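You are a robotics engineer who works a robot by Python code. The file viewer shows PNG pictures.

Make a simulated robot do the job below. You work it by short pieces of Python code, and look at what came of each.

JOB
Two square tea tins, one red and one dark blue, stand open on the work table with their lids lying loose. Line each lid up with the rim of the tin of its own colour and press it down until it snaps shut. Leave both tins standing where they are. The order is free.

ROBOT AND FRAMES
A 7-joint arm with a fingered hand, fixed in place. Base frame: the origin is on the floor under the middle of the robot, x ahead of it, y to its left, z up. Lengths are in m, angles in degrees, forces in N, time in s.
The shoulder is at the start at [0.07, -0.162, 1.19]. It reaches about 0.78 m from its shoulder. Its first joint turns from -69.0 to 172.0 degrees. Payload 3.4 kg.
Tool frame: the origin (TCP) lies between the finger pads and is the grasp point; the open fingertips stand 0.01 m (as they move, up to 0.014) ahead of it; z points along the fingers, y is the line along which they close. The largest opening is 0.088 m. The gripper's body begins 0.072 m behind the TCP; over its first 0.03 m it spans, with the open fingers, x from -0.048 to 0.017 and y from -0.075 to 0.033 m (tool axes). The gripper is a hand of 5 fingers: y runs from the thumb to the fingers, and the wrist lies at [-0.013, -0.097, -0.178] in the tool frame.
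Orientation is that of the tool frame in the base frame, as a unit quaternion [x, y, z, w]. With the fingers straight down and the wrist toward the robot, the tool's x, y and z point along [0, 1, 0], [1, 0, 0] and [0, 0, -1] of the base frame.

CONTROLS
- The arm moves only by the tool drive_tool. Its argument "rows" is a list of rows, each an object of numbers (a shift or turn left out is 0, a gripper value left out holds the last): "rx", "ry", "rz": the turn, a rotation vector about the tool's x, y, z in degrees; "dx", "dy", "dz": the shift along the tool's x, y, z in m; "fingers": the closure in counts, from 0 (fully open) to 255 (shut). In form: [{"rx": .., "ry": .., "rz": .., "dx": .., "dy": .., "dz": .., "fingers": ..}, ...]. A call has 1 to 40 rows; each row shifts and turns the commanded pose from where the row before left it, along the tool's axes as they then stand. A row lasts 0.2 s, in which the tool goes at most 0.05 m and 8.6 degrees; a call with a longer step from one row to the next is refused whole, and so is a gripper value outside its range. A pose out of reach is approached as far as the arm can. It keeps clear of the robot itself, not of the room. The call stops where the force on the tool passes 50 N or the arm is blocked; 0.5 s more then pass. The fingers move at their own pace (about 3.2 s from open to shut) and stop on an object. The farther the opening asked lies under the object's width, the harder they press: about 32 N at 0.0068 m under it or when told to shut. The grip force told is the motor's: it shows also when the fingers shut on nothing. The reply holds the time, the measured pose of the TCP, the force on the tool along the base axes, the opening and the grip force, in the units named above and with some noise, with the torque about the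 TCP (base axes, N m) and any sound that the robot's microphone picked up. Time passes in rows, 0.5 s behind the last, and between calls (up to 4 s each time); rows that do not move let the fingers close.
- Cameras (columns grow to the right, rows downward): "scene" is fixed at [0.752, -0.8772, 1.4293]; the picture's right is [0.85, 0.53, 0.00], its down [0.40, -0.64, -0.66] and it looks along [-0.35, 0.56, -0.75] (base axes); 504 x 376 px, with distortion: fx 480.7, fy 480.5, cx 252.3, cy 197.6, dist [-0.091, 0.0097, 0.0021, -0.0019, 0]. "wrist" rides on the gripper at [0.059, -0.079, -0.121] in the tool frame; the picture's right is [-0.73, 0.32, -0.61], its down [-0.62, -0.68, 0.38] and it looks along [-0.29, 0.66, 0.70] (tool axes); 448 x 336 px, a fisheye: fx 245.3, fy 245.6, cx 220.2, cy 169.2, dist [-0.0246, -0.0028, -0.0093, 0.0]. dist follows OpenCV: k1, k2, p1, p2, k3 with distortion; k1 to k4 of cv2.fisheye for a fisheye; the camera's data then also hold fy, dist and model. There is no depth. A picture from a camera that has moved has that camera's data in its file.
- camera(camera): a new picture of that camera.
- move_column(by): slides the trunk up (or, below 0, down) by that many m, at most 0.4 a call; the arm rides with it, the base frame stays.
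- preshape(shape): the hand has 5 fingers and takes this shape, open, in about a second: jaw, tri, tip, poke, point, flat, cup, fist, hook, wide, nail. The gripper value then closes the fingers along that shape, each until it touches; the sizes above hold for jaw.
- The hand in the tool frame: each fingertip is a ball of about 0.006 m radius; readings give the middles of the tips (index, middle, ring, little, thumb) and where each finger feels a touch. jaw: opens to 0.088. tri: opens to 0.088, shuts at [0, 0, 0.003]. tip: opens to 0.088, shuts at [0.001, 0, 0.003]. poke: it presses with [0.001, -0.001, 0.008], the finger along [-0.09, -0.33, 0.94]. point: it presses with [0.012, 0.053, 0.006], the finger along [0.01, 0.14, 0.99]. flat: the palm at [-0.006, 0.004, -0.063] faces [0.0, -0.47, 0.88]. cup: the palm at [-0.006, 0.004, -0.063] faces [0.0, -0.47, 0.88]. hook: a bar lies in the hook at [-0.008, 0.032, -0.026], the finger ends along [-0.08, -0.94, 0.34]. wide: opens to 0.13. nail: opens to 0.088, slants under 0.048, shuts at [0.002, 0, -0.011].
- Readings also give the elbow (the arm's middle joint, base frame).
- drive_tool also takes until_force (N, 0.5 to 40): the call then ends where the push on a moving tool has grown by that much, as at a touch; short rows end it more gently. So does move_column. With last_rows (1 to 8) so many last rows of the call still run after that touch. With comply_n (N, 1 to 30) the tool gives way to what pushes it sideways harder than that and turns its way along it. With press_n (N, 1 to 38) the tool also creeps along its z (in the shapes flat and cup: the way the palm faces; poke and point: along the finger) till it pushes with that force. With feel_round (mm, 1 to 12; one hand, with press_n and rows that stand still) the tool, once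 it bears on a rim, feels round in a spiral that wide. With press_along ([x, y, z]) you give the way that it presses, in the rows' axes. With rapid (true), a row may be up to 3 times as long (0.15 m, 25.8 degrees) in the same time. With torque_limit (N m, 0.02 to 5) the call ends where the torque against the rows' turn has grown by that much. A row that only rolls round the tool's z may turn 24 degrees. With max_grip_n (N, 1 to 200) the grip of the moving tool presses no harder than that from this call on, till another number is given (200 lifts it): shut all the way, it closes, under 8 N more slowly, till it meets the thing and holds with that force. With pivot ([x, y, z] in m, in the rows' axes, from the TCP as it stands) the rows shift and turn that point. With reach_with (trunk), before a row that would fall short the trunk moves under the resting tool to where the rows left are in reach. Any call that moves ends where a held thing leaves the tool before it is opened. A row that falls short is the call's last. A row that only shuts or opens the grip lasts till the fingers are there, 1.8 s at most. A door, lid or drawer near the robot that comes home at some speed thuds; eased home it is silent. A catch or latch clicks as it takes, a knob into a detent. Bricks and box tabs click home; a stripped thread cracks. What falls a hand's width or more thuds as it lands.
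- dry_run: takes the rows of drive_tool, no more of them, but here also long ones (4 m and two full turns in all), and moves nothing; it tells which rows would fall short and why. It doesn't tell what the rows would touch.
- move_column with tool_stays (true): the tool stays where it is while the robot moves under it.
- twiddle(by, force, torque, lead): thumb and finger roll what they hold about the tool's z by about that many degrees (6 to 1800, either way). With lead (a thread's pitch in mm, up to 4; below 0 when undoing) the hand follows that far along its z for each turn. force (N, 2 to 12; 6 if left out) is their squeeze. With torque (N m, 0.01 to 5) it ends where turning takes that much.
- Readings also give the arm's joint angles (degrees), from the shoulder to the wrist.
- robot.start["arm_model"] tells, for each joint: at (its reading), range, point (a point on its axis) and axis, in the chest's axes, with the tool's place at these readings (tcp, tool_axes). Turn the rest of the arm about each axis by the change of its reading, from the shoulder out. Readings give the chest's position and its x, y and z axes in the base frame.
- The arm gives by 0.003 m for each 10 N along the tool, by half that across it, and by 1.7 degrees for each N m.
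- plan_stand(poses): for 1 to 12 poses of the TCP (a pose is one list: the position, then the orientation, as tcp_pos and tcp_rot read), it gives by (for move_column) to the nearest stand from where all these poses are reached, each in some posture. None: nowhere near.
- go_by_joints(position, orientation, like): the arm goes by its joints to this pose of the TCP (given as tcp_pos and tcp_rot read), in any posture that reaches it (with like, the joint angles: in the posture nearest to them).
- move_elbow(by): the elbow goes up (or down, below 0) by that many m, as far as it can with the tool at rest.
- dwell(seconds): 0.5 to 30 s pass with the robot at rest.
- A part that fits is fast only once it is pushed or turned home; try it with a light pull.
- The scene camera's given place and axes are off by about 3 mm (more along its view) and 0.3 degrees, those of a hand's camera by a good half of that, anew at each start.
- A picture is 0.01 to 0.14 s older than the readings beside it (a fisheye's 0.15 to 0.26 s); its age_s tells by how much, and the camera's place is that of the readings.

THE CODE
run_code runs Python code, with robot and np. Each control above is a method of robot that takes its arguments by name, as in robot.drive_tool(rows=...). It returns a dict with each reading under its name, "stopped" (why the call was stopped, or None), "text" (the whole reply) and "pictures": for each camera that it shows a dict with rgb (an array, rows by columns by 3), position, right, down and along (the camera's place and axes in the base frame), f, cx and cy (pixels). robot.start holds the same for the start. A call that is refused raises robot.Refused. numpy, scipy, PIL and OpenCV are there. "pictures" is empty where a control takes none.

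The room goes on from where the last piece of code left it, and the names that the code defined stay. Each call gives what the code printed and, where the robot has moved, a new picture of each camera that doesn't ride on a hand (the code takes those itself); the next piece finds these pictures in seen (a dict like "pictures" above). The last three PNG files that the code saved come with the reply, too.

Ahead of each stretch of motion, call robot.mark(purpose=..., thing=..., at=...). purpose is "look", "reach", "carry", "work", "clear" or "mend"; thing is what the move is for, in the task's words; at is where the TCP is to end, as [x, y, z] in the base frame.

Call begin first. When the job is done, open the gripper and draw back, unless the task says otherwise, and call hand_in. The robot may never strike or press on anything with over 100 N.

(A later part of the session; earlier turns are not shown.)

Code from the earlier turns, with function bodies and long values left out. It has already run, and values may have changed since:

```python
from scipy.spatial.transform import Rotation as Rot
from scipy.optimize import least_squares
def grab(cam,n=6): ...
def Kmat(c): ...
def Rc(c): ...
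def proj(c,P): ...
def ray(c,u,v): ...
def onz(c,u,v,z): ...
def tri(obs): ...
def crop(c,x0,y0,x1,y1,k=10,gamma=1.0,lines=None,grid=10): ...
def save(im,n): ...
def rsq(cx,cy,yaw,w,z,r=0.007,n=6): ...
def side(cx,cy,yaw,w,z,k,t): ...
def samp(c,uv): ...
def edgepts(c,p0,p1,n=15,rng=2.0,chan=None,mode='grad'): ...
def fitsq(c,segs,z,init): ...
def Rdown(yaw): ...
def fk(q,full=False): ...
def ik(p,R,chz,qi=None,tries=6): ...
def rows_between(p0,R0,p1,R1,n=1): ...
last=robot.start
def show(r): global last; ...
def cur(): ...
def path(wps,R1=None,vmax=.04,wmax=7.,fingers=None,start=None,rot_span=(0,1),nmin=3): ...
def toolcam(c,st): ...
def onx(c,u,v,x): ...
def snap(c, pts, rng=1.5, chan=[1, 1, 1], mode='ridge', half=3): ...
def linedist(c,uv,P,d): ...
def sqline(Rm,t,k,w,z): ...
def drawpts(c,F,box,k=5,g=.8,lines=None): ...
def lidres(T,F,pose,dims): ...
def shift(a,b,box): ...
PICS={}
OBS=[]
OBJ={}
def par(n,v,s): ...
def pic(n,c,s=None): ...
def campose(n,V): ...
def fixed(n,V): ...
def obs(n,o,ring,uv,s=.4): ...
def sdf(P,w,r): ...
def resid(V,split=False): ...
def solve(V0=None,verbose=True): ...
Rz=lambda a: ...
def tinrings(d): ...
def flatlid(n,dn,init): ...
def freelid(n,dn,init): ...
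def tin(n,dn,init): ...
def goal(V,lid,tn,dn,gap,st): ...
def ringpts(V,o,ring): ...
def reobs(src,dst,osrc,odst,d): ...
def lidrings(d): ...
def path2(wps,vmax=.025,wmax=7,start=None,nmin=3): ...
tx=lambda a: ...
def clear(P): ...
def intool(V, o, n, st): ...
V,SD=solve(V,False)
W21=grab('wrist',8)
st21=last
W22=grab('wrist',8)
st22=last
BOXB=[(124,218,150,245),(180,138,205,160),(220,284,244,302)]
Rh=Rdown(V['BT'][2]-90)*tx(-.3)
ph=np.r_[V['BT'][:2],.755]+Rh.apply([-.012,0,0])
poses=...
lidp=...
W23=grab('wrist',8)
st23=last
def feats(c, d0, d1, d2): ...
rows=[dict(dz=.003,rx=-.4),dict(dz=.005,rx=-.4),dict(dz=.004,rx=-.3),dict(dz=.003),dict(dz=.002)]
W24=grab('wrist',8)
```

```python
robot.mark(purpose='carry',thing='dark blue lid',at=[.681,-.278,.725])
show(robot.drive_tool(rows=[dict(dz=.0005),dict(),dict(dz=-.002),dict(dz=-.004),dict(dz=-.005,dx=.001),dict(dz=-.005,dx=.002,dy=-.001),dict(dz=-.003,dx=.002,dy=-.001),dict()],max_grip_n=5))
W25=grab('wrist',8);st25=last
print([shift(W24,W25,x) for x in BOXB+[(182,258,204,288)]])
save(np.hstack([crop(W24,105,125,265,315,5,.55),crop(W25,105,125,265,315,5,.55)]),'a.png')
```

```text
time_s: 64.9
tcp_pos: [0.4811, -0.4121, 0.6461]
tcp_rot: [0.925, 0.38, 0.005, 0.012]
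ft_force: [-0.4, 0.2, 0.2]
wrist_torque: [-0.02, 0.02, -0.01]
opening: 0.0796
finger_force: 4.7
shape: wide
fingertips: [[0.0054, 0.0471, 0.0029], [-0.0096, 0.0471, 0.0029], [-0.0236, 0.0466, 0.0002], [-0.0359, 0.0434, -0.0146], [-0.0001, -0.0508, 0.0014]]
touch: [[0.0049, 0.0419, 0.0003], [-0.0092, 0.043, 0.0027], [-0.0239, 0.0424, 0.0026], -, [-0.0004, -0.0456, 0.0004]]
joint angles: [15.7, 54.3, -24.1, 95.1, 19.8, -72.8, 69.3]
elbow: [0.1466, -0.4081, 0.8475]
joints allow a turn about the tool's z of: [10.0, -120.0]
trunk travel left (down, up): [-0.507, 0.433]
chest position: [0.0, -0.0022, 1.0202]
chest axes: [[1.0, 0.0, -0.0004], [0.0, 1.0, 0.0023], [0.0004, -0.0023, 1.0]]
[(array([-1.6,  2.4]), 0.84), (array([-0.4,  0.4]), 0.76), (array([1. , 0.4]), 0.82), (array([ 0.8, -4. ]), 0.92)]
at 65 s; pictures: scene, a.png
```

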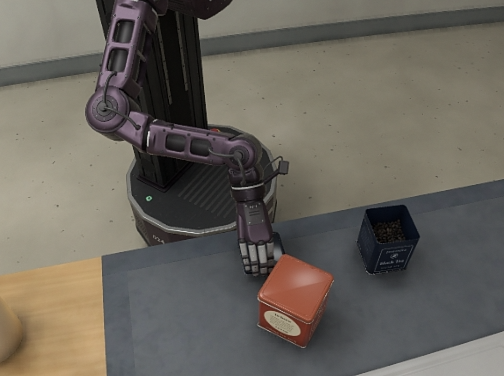

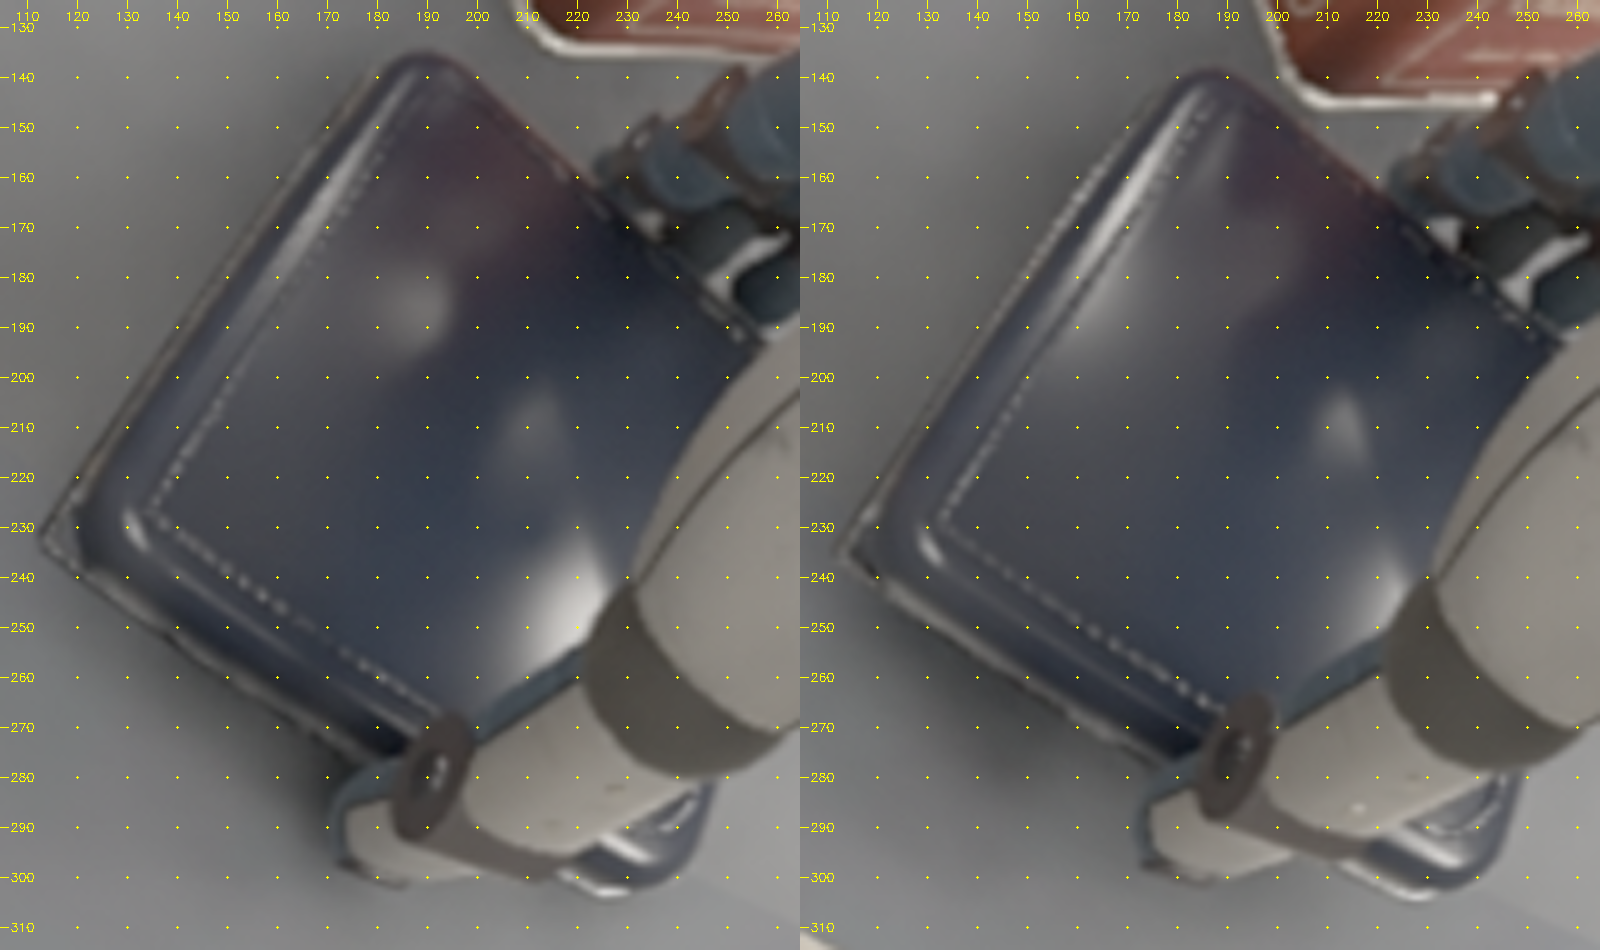

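```python
Rh=Rdown(V['BT'][2]-90)*tx(-1.3)*Rot.from_euler('y',1.5,degrees=True);ph=np.r_[V['BT'][:2],.757]+Rh.apply([-.012,0,0])
rows,poses=path2([([.497,-.385,.683],Rdown(-46)*tx(-3)),([.552,-.338,.743],Rdown(-47.5)*tx(-7)),([.615,-.307,.764],Rdown(-49)*tx(-4.5)),(ph,Rh)],vmax=.016)
rows+=[dict()]
d=robot.dry_run(rows=rows)['text'];print(len(rows),ph,d)
if d.startswith('every'):
    show(robot.drive_tool(rows=rows))
    W26=grab('wrist',12);S26=grab('scene',12);st26=last
    print([shift(W25,W26,x) for x in BOXB+[(182,258,204,288)]])
    save(crop(W26,80,120,270,315,6,.5),'a.png')
    save(crop(S26,340,180,440,285,10,.55),'b.png')
```

```text
26 [ 0.6751 -0.2832  0.7567] every row is in reach
fingertips at the last pose, as now bent (base frame): [[0.712, -0.317, 0.754], [0.7, -0.326, 0.754], [0.69, -0.335, 0.756], [0.677, -0.34, 0.77], [0.644, -0.245, 0.754]]
time_s: 70.4
tcp_pos: [0.6774, -0.2822, 0.7565]
tcp_rot: [0.94, 0.342, 0.015, 0.003]
ft_force: [0.7, 0.5, -0.4]
wrist_torque: [0.02, 0.04, 0.0]
opening: 0.0804
finger_force: 5.0
shape: wide
fingertips: [[0.0053, 0.0506, 0.002], [-0.0096, 0.0476, 0.0028], [-0.0236, 0.0466, 0.0002], [-0.0359, 0.0434, -0.0146], [0.0002, -0.0492, 0.0012]]
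touch: [[0.0059, 0.0444, -0.0006], [-0.0096, 0.0443, 0.0039], [-0.0231, 0.0433, 0.0007], -, [0.0003, -0.0439, 0.0013]]
joint angles: [85.4, 28.9, -102.0, 51.4, 56.8, -67.2, 85.4]
elbow: [0.3532, -0.2853, 0.9913]
joints allow a turn about the tool's z of: [20.0, -80.0]
trunk travel left (down, up): [-0.507, 0.433]
chest position: [0.0019, -0.0023, 1.0206]
chest axes: [[1.0, 0.0, -0.0013], [0.0, 1.0, 0.0017], [0.0013, -0.0017, 1.0]]
[(array([ 2.4, -3. ]), 0.94), (array([9.2, 3.4]), 0.75), (array([-0.2, -1.8]), 0.88), (array([ 0.6, -1.6]), 0.93)]
at 70 s; pictures: scene, a.png, b.png
```

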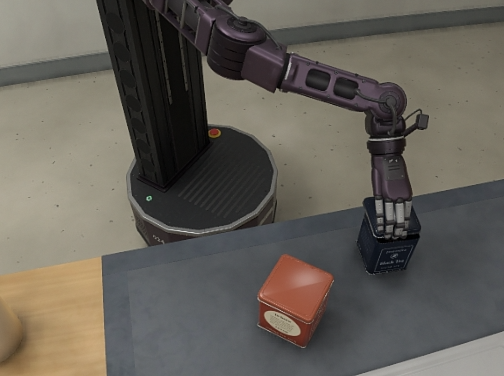

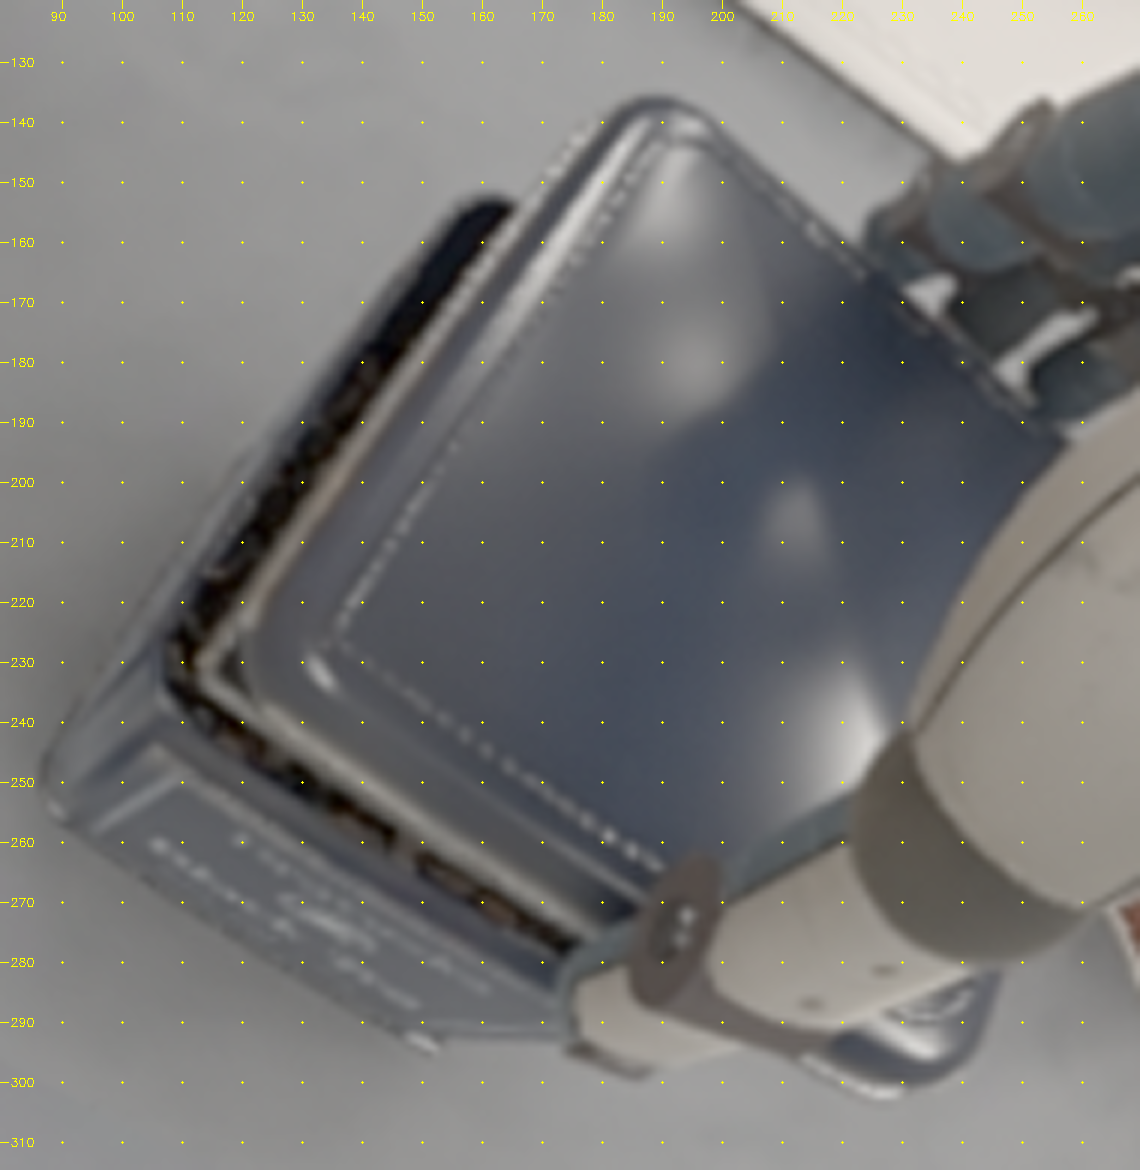

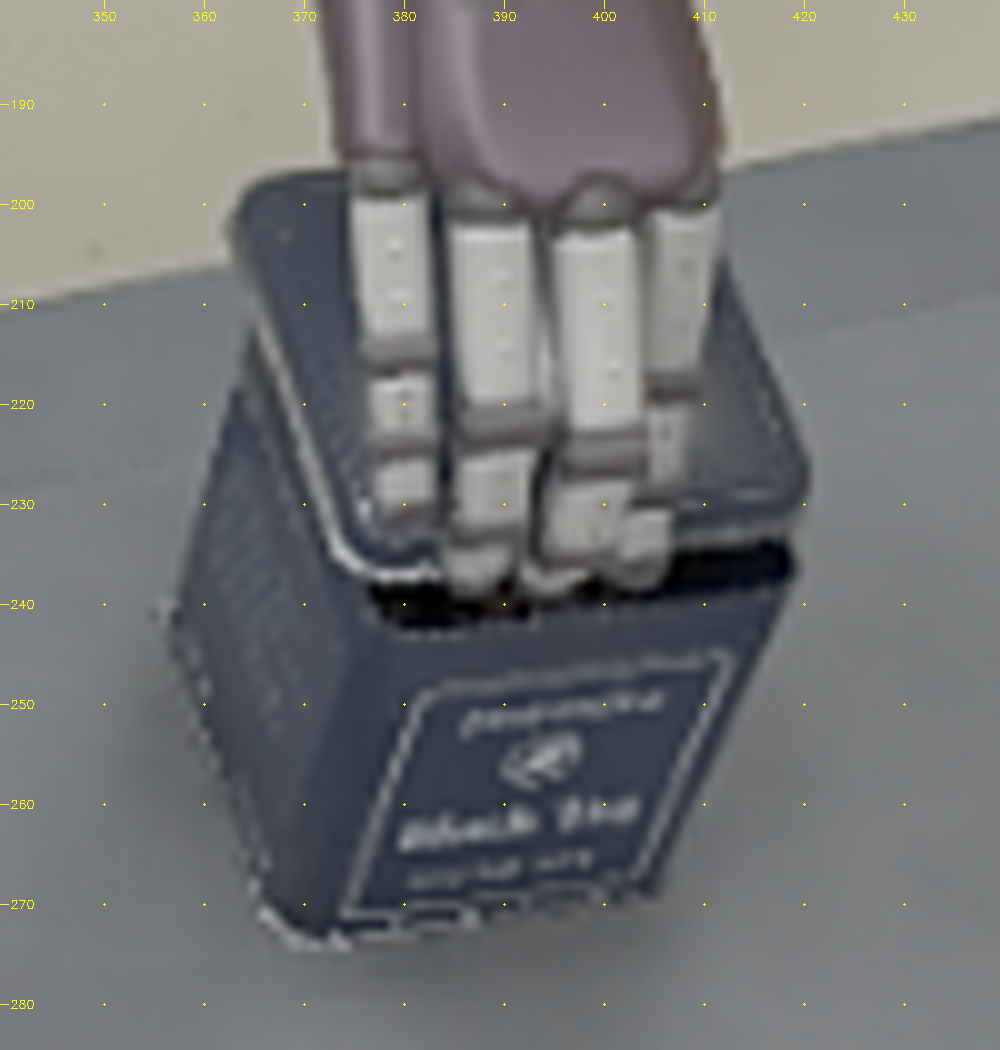

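```python
pic('W26',W26);pic('S26',S26);freelid('H','dBL',[.68,-.28,.746,0,0,40]);k=len(OBS)
par('zlb',.083,.01)
OBJ['BT']=lambda V:(np.r_[V['BT'][:2],V['zt']],Rz(V['BT'][2]),{**tinrings(V['dBT']),'l':(V['dBT'][0],V['zlb'][0],.001)})
obs('W26','BT','i',snap(W26,[(110,220),(124,198.5),(140,175.5),(153,158.5)],mode='grad'));obs('W26','BT','i',snap(W26,[(113,242),(132,255),(152,267.5),(170,278)],mode='grad'))
obs('W26','BT','i',[(107,230),(108,236),(161,153),(165,154)],.6)
obs('W26','BT','l',snap(W26,[(111,249.5),(135,265.5),(162,281.5)]))
obs('W26','BT','b',[(87.5,249),(89,254.5),(150,293.5)],.6)
obs('W26','H','b',snap(W26,[(118,226),(133,202.5),(150,177),(163,158.5)]));obs('W26','H','b',snap(W26,[(121,237.5),(145,255),(172,271.5)]));obs('W26','H','b',snap(W26,[(216,297),(224,301)],half=1))
obs('W26','H','r',snap(W26,[(138,221),(154,195.5),(170,171.5),(182,153)],rng=1));obs('W26','H','r',snap(W26,[(141,231.5),(163,246.5),(186,262)]));obs('W26','H','r',snap(W26,[(206,150),(222,164.5),(234,174.5),(246,184.5)],rng=1),.7)
obs('S26','H','b',snap(S26,[(365,212),(368.5,222.5),(372,232)]));obs('S26','H','b',snap(S26,[(379,237.2),(382,237)],half=1));obs('S26','H','b',snap(S26,[(409,233.4),(416,232.6)],half=1))
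obs('S26','H','s',snap(S26,[(413,209),(419.3,223)],mode='grad'),.6);obs('S26','H','s',snap(S26,[(368,197),(372,196.5)],mode='grad',half=1),.6)
V,SD=solve(V,False)
for o,r in list(zip(OBS,resid(V,True)))[k:]: print(o[:3],np.round(r*o[5],1))
for n in ['dBL','dBT','BT','H','eW26','zt']: print(n,V[n],SD[n])
print(intool(V,'H','W26',st26))
g,Rg,dr=goal(V,'H','BT','dBT',.005,st26);print(g,g-st26['tcp_pos'],dr)
LL=[ringpts(V,'BT','i'),ringpts(V,'H','r'),ringpts(V,'H','b'),ringpts(V,'BT','b')]
save(crop(fixed('W26',V),80,120,270,315,6,.5,LL),'a.png');save(crop(fixed('S26',V),340,180,440,285,10,.55,LL),'b.png')
```

```text
('W26', 'BT', 'i') [ 0.2  0.5  0.5 -0.3]
('W26', 'BT', 'i') [ 0.3 -0.3  0.3 -0.7]
('W26', 'BT', 'i') [-0.8  0.1  0.1  0.1]
('W26', 'BT', 'l') [-0. -0.  0.]
('W26', 'BT', 'b') [-0.6 -0.2  2.3]
('W26', 'H', 'b') [ 0.3 -0.1  0.1  0.2]
('W26', 'H', 'b') [ 1.5 -0.5 -0.1]
('W26', 'H', 'b') [ 0.1 -0.1]
('W26', 'H', 'r') [ 0.1 -0.2 -1.2 -0. ]
('W26', 'H', 'r') [-0.2  0.1  0.2]
('W26', 'H', 'r') [ 0.1  0.1 -0.1  0. ]
('S26', 'H', 'b') [-0.5 -0.4 -0.2]
('S26', 'H', 'b') [-0.   0.2]
('S26', 'H', 'b') [0.1 0.4]
('S26', 'H', 's') [ 0.1 -0.2]
('S26', 'H', 's') [ 0.1 -0.1]
dBL [0.087  0.075  0.0113] [0.0004 0.0003 0.0005]
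dBT [0.0833 0.1028 0.0005 0.0014 0.0109] [0.0004 0.0005 0.0003 0.0006 0.0008]
BT [ 0.6849 -0.2755 40.1404] [0.0008 0.0009 0.2569]
H [ 0.6785 -0.2806  0.746   1.2599 -1.3019 38.9222] [0.0009 0.0009 0.0012 0.5021 0.5811 0.2218]
eW26 [-0.0005  0.0008  0.0003 -0.0193 -0.0298  0.006 ] [0.0006 0.0007 0.0006 0.0791 0.081  0.079 ]
zt [0.6199] [0.001]
(array([ 0.0017, -0.    ,  0.0097]), array([1.0109, 0.2825, 1.0753]))
[ 0.684  -0.2768  0.7383] [ 0.0066  0.0054 -0.0182] [-1.2737  1.2885  1.2182]
at 70 s; pictures: a.png, b.png
```

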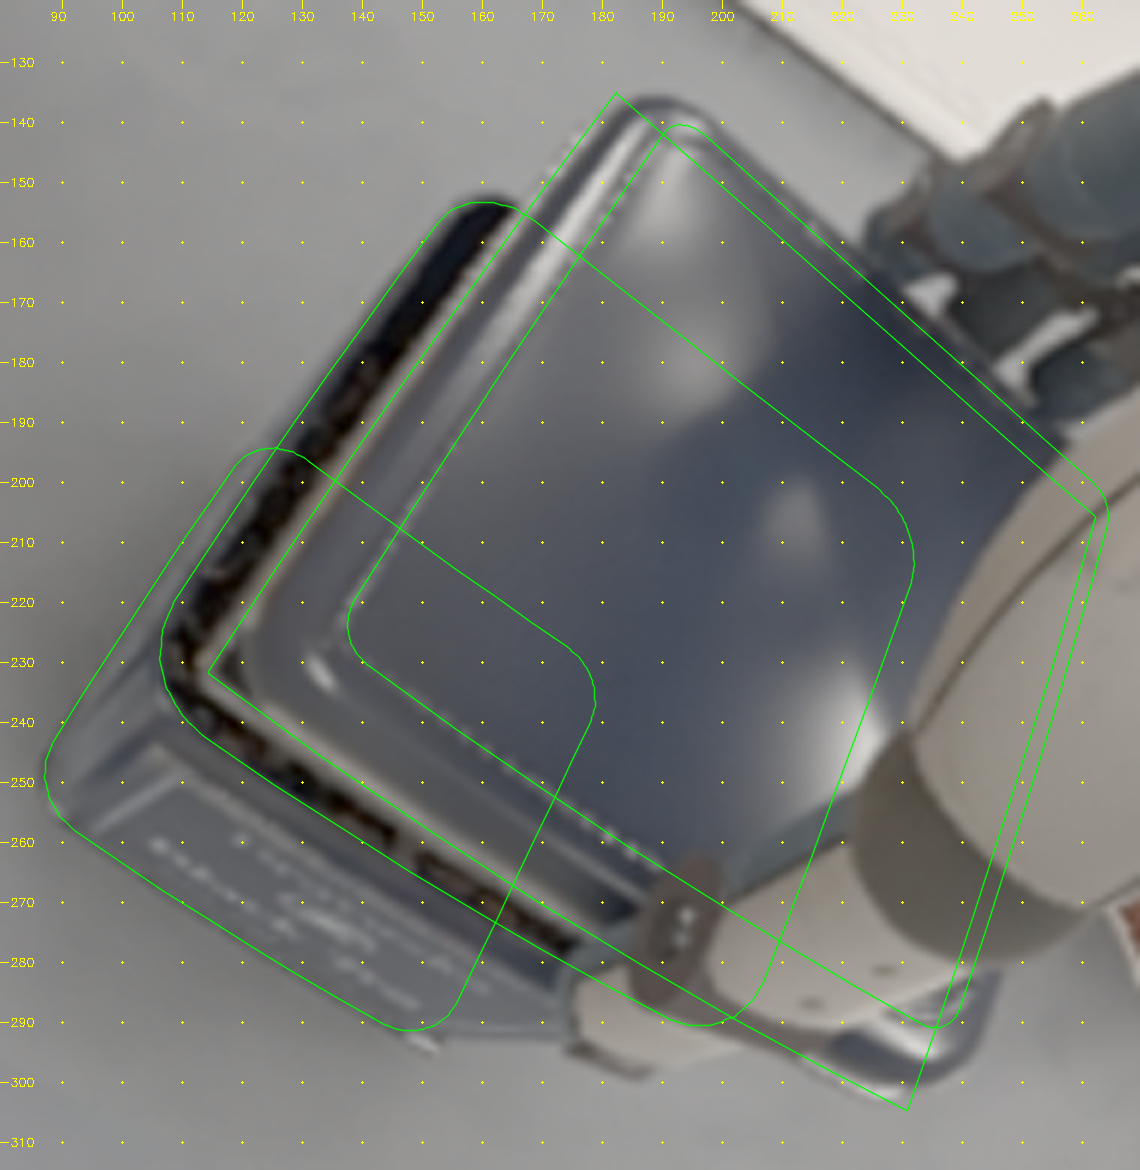

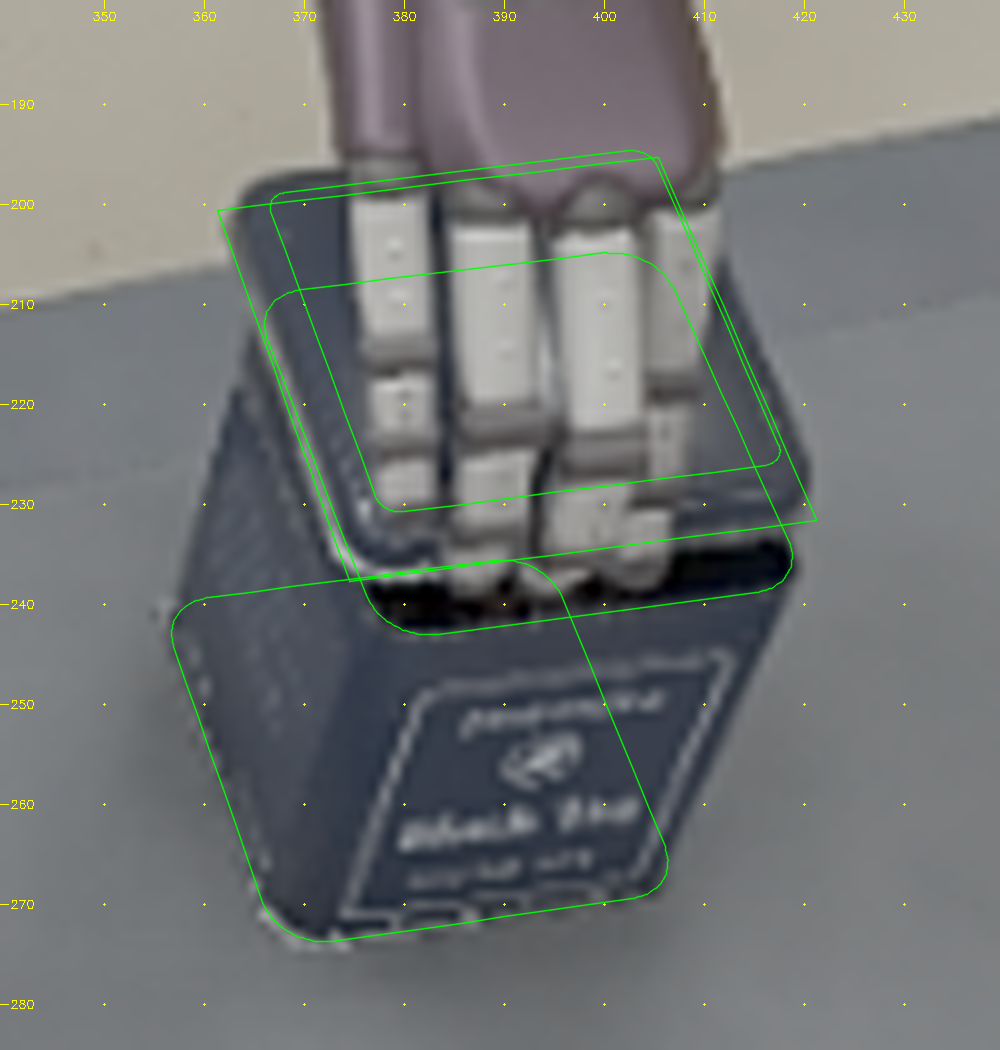

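```python
rows=path([g],Rg,vmax=.007,nmin=4)+[dict()]
d=robot.dry_run(rows=rows)['text'];print(len(rows),d)
if d.startswith('every'):
    robot.mark(purpose='carry',thing='dark blue lid',at=[.684,-.2768,.727])
    show(robot.drive_tool(rows=rows))
    W27=grab('wrist',12);S27=grab('scene',12);st27=last
    print([shift(W26,W27,x) for x in BOXB])
    save(crop(W27,80,120,270,315,6,.5),'a.png')
    save(crop(S27,340,180,440,285,10,.55),'b.png')
```

```text
5 every row is in reach
fingertips at the last pose, as now bent (base frame): [[0.721, -0.313, 0.737], [0.708, -0.321, 0.736], [0.698, -0.329, 0.739], [0.685, -0.334, 0.753], [0.651, -0.242, 0.736]]
time_s: 71.6
tcp_pos: [0.6847, -0.2785, 0.7383]
tcp_rot: [0.937, 0.35, 0.002, 0.011]
ft_force: [0.0, 0.2, -0.6]
wrist_torque: [0.0, 0.02, 0.01]
opening: 0.0794
finger_force: 5.2
shape: wide
fingertips: [[0.0056, 0.0478, 0.0028], [-0.0098, 0.0482, 0.0024], [-0.0236, 0.0466, 0.0002], [-0.0359, 0.0434, -0.0146], [0.0002, -0.0492, 0.0012]]
touch: [[0.0053, 0.0427, 0.0017], [-0.009, 0.0441, 0.0049], [-0.023, 0.0439, 0.0011], -, [0.0008, -0.0447, 0.001]]
joint angles: [82.9, 24.7, -101.9, 44.1, 56.8, -65.0, 82.0]
elbow: [0.3585, -0.2661, 0.9789]
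joints allow a turn about the tool's z of: [10.0, -70.0]
trunk travel left (down, up): [-0.507, 0.433]
chest position: [0.002, -0.0021, 1.0206]
chest axes: [[1.0, 0.0, -0.0014], [0.0, 1.0, 0.0016], [0.0014, -0.0016, 1.0]]
[(array([-1.6,  1. ]), 0.92), (array([5.6, 8.6]), 0.65), (array([0.4, 0.8]), 0.75)]
at 72 s; pictures: scene, a.png, b.png
```

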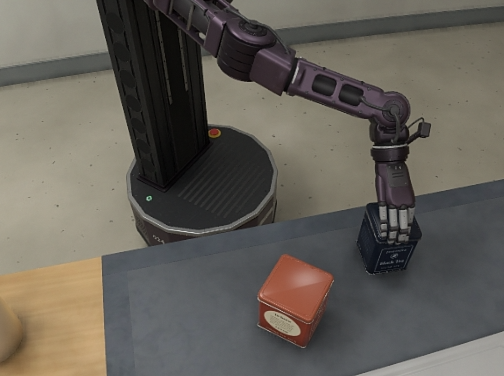

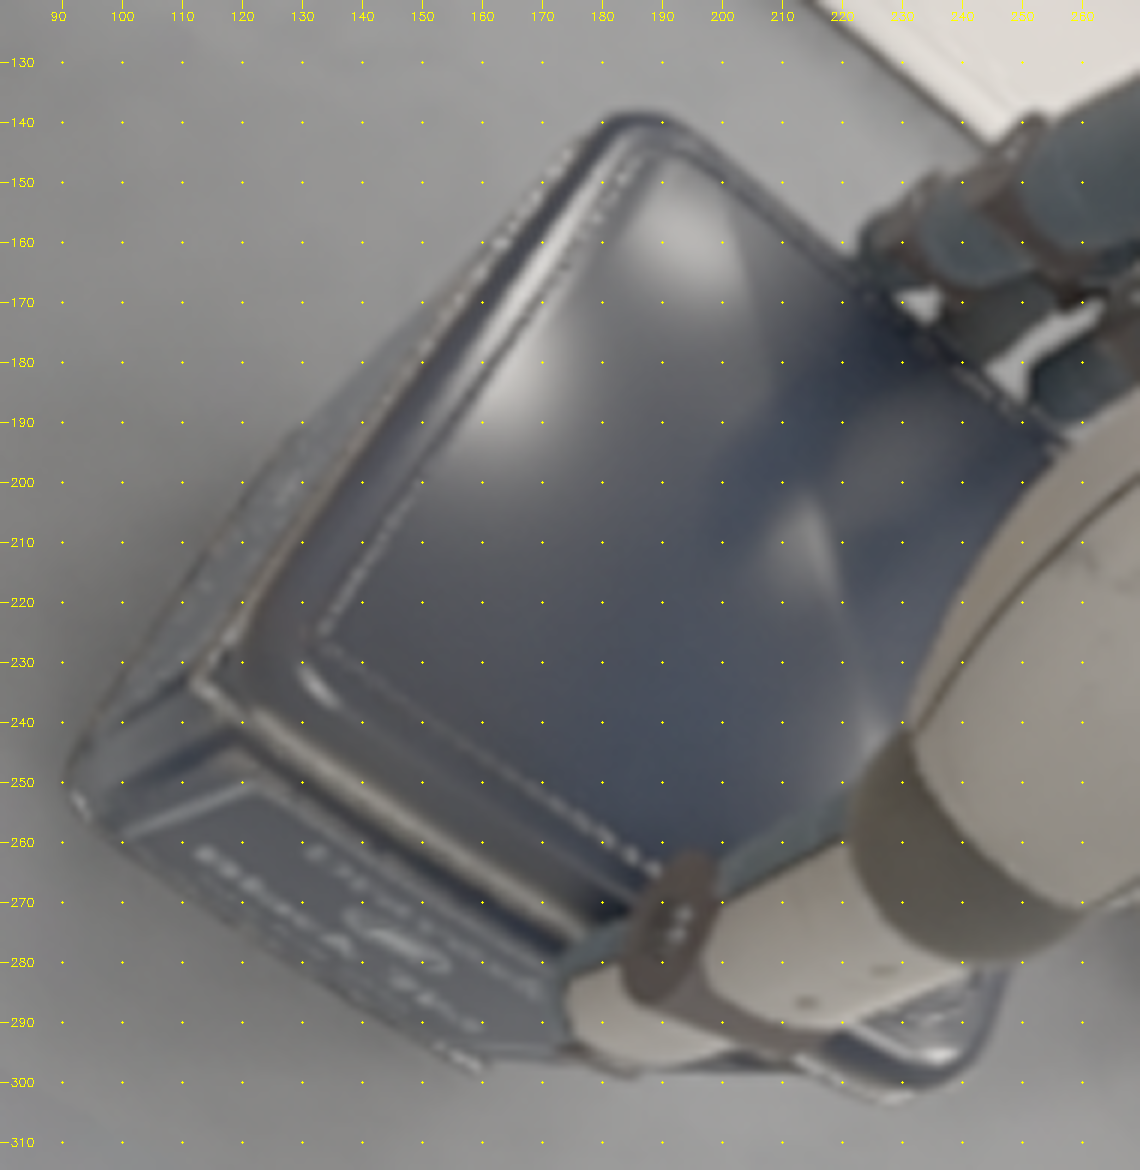

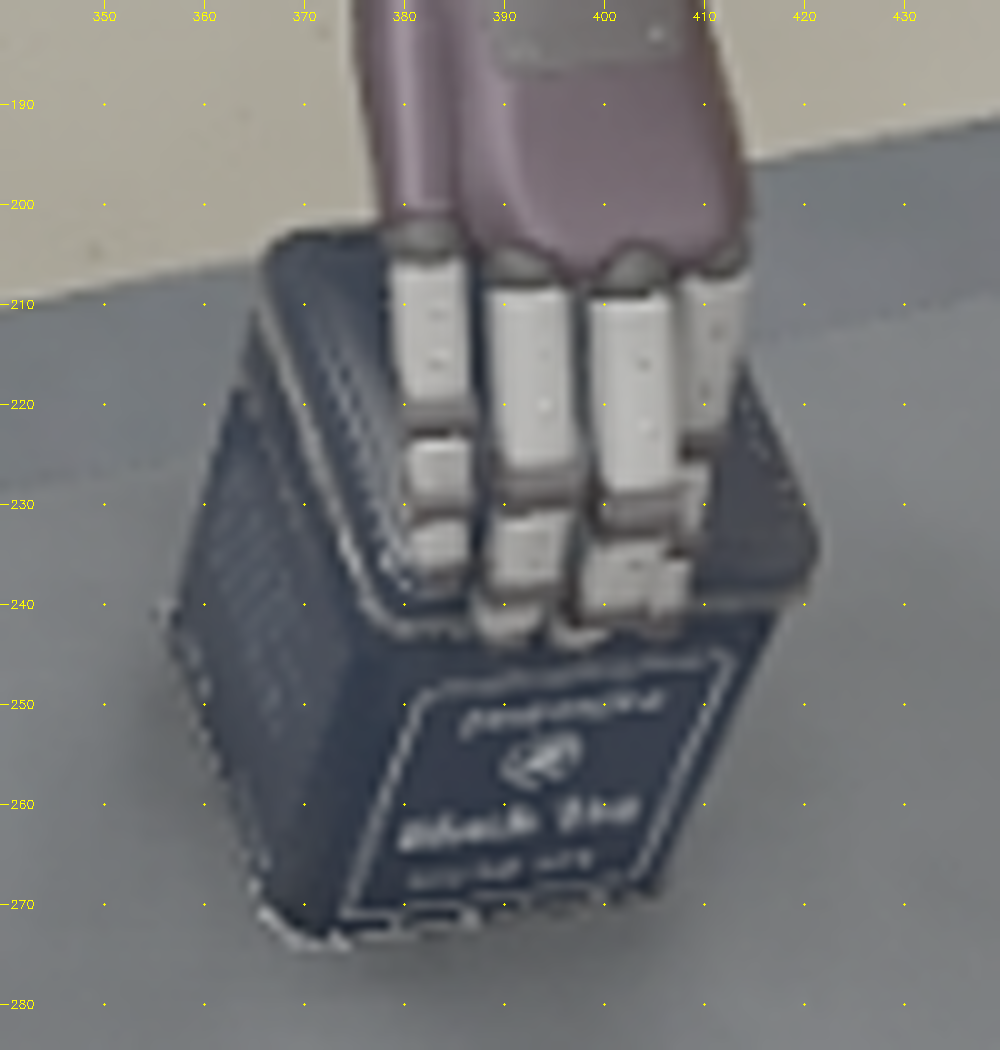

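```python
pic('W27',W27);pic('S27',S27);freelid('I','dBL',[.685,-.277,.727,0,0,40]);k=len(OBS)
obs('W27','BT','l',snap(W27,[(125,250),(145,264.3),(168,279)]))
obs('W27','BT','b',[(91,248.5),(92.7,253.5)],.6)
obs('W27','I','b',snap(W27,[(117.5,226.5),(132.5,203),(149.5,177.5),(162.5,159.5),(172,148)]));obs('W27','I','b',snap(W27,[(130,245.3),(145,255.5),(172,272)]));obs('W27','I','b',snap(W27,[(216,297.5),(224,301.5)],half=1))
obs('W27','I','r',snap(W27,[(136,221),(144,208),(152,196)],rng=1));obs('W27','I','r',snap(W27,[(173,165),(183,150)],rng=1));obs('W27','I','r',snap(W27,[(140,232),(163,247),(186,262.5)]));obs('W27','I','r',snap(W27,[(203,150.5),(216,161.3),(244,184.3),(254,193)],rng=1),.7)
obs('S27','I','b',snap(S27,[(367,213.5),(370.5,223.5),(374.5,234.5)]));obs('S27','I','b',snap(S27,[(381,242.7),(385,242.3)],half=1));obs('S27','I','b',snap(S27,[(410,239.8),(416,239.5)],half=1))
obs('S27','I','s',snap(S27,[(414.5,217),(420,229.5)],mode='grad'),.6);obs('S27','I','s',snap(S27,[(371,202.7),(376,202.2)],mode='grad',half=1),.6)
V,SD=solve(V,False)
for o,r in list(zip(OBS,resid(V,True)))[k:]: print(o[:3],np.round(r*o[5],1))
for n in ['dBL','dBT','BT','H','I','eW26','eW27','zlb']: print(n,V[n],SD[n])
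print(intool(V,'I','W27',st27))
g,Rg,dr=goal(V,'I','BT','dBT',.001,st27);print(g,g-st27['tcp_pos'],dr,Rg.inv().apply(g-st27['tcp_pos']),Rg.inv().apply(dr))
LL=[ringpts(V,'BT','o'),ringpts(V,'I','r'),ringpts(V,'I','b'),ringpts(V,'BT','b')]
save(crop(fixed('W27',V),80,120,270,315,6,.5,LL),'a.png');save(crop(fixed('S27',V),340,180,440,285,10,.55,LL),'b.png')
```

```text
('W27', 'BT', 'l') [ 0.  -0.1 -0.1]
('W27', 'BT', 'b') [0.9 0. ]
('W27', 'I', 'b') [-0.2  0.1  0.2  0.2  0.2]
('W27', 'I', 'b') [-0.1 -0.2 -0.2]
('W27', 'I', 'b') [ 0.2 -0.1]
('W27', 'I', 'r') [ 0.1  0.1 -0.9]
('W27', 'I', 'r') [-1.   0.3]
('W27', 'I', 'r') [0.  0.1 0.4]
('W27', 'I', 'r') [ 0.3 -0.1 -0.1 -0.2]
('S27', 'I', 'b') [-0.4 -0.3 -0.2]
('S27', 'I', 'b') [-0.4 -0.1]
('S27', 'I', 'b') [0.2 0.6]
('S27', 'I', 's') [-0.4 -0.6]
('S27', 'I', 's') [-0.1  0.2]
dBL [0.0871 0.0749 0.011 ] [0.0004 0.0003 0.0005]
dBT [0.0834 0.1026 0.0006 0.0018 0.0108] [0.0004 0.0005 0.0003 0.0007 0.0008]
BT [ 0.6851 -0.2754 40.1239] [0.0008 0.0008 0.2391]
H [ 0.6787 -0.2806  0.7461  1.2346 -1.2402 38.9003] [0.0008 0.0009 0.0012 0.4994 0.5743 0.2189]
I [ 0.6849 -0.276   0.727  -1.151   2.6049 39.5949] [0.0008 0.0009 0.0012 0.4944 0.5604 0.2009]
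eW26 [-0.0007  0.0006  0.0003 -0.0192 -0.0455  0.0122] [0.0006 0.0005 0.0006 0.0784 0.0845 0.0792]
eW27 [ 0.0001  0.0002 -0.     -0.0196  0.032  -0.0126] [0.0006 0.0005 0.0006 0.079  0.0809 0.0798]
zlb [0.0835] [0.0014]
(array([ 0.0021, -0.0019,  0.0113]), array([ 2.0712, -2.484 ,  1.3216]))
[ 0.6845 -0.2781  0.7347] [-0.0002  0.0004 -0.0036] [ 1.163  -2.5995  0.5288] [-0.0001 -0.0006  0.0035] [-0.828   2.7363 -0.4655]
at 72 s; pictures: a.png, b.png
```

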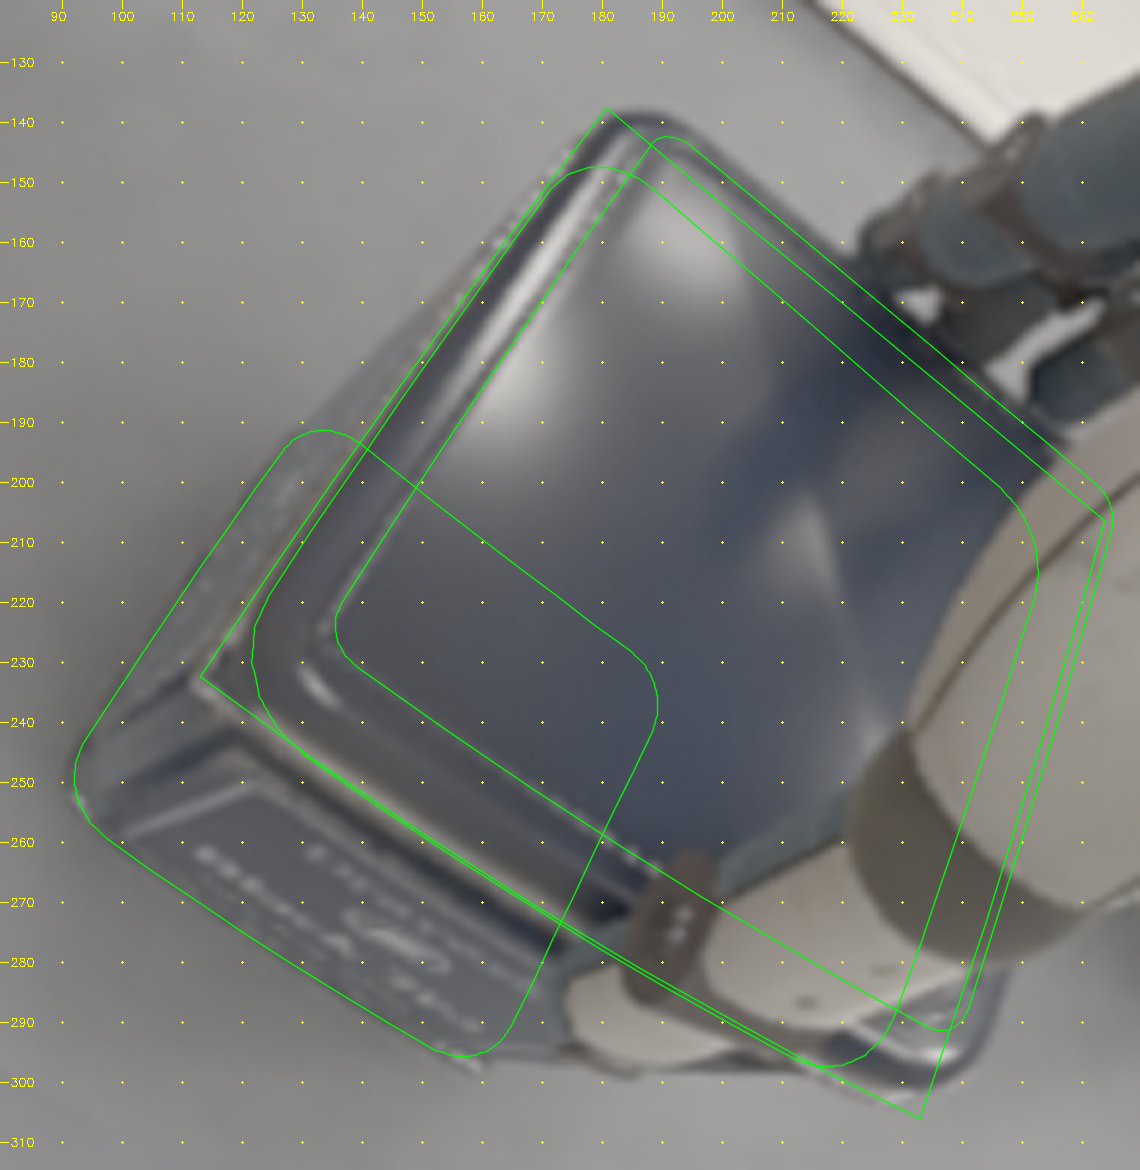

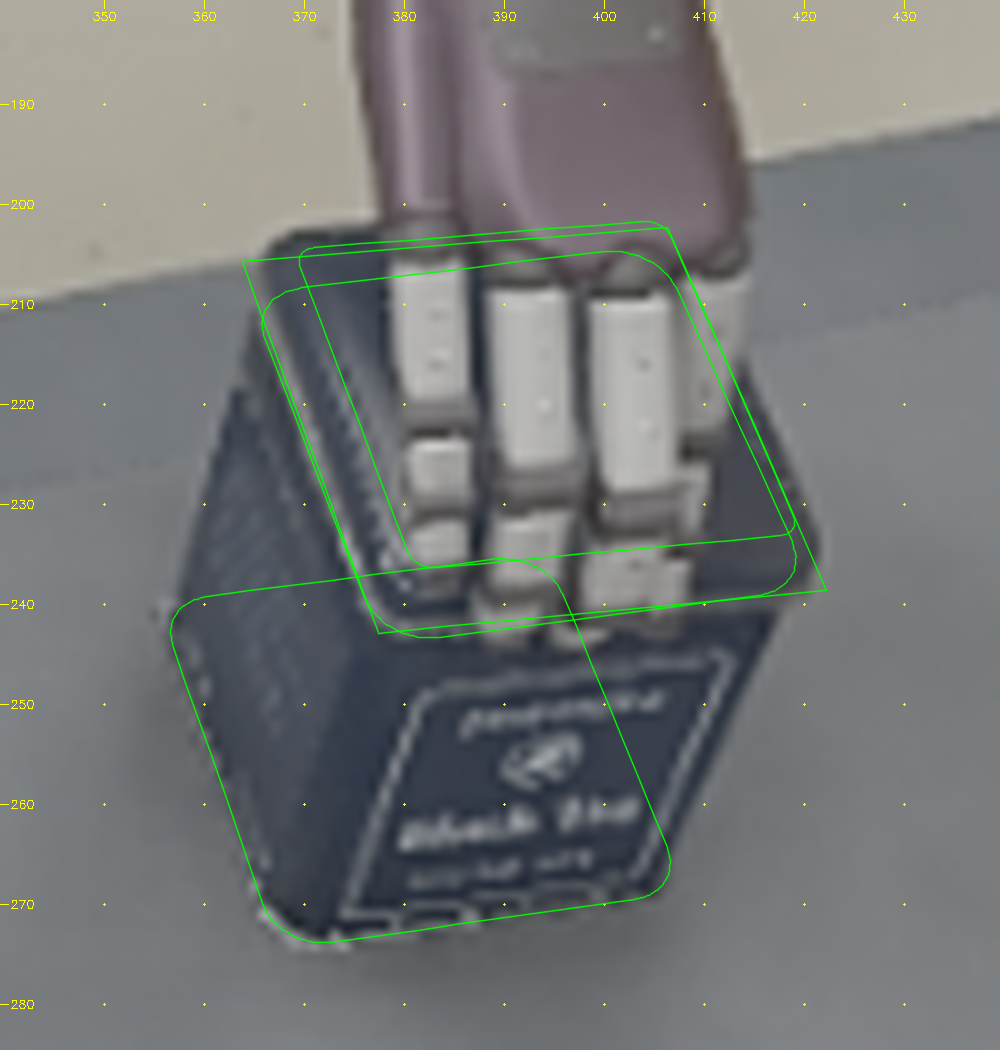

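```python
p,R=cur();t,_,_=OBJ['I'](V)
D=Rot.from_rotvec(dr*[.75,.75,1],degrees=True);Rg=D*R
g=np.r_[V['BT'][:2],V['zt'][0]+V['dBT'][1]+.002]+D.apply(p-t)
rows=rows_between(p,R,g,Rg,2)+rows_between(g,Rg,g-[0,0,.013],Rg,13)
show(robot.drive_tool(rows=rows,until_force=3))
W28=grab('wrist',12);S28=grab('scene',12);st28=last
print([shift(W27,W28,x) for x in BOXB],shift(S27,S28,(368,250,410,276)))
save(crop(W28,80,120,270,315,6,.5),'a.png')
save(crop(S28,340,180,440,285,10,.55),'b.png')
```

```text
time_s: 74.4
tcp_pos: [0.6847, -0.2774, 0.7288]
tcp_rot: [0.934, 0.356, 0.018, 0.01]
ft_force: [-0.4, 0.6, 1.8]
wrist_torque: [-0.01, 0.02, 0.02]
opening: 0.0817
finger_force: 4.7
shape: wide
fingertips: [[0.0055, 0.0493, 0.002], [-0.0096, 0.0479, 0.0022], [-0.0236, 0.0463, 0.0], [-0.0359, 0.0434, -0.0146], [-0.0001, -0.0505, 0.0009]]
touch: [[0.0057, 0.0437, 0.0015], [-0.0093, 0.0444, 0.0049], [-0.0246, 0.0419, 0.0012], -, [-0.0003, -0.0444, 0.0007]]
joint angles: [81.8, 25.9, -101.7, 46.0, 54.8, -62.8, 84.5]
elbow: [0.3578, -0.2732, 0.9752]
joints allow a turn about the tool's z of: [20.0, -50.0]
trunk travel left (down, up): [-0.507, 0.433]
chest position: [0.0016, -0.0021, 1.0206]
chest axes: [[1.0, 0.0, -0.001], [0.0, 1.0, 0.0015], [0.001, -0.0015, 1.0]]
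stopped in row 12: the force on the tool changed by as much as was asked; the commanded pose now lies on the row's line, as far along as the tool got
[(array([1.2, 0. ]), 0.93), (array([1.6, 0. ]), 0.83), (array([-2.,  0.]), 0.8)] (array([ 0.4, -0.2]), 0.89)
at 74 s; pictures: scene, a.png, b.png
```

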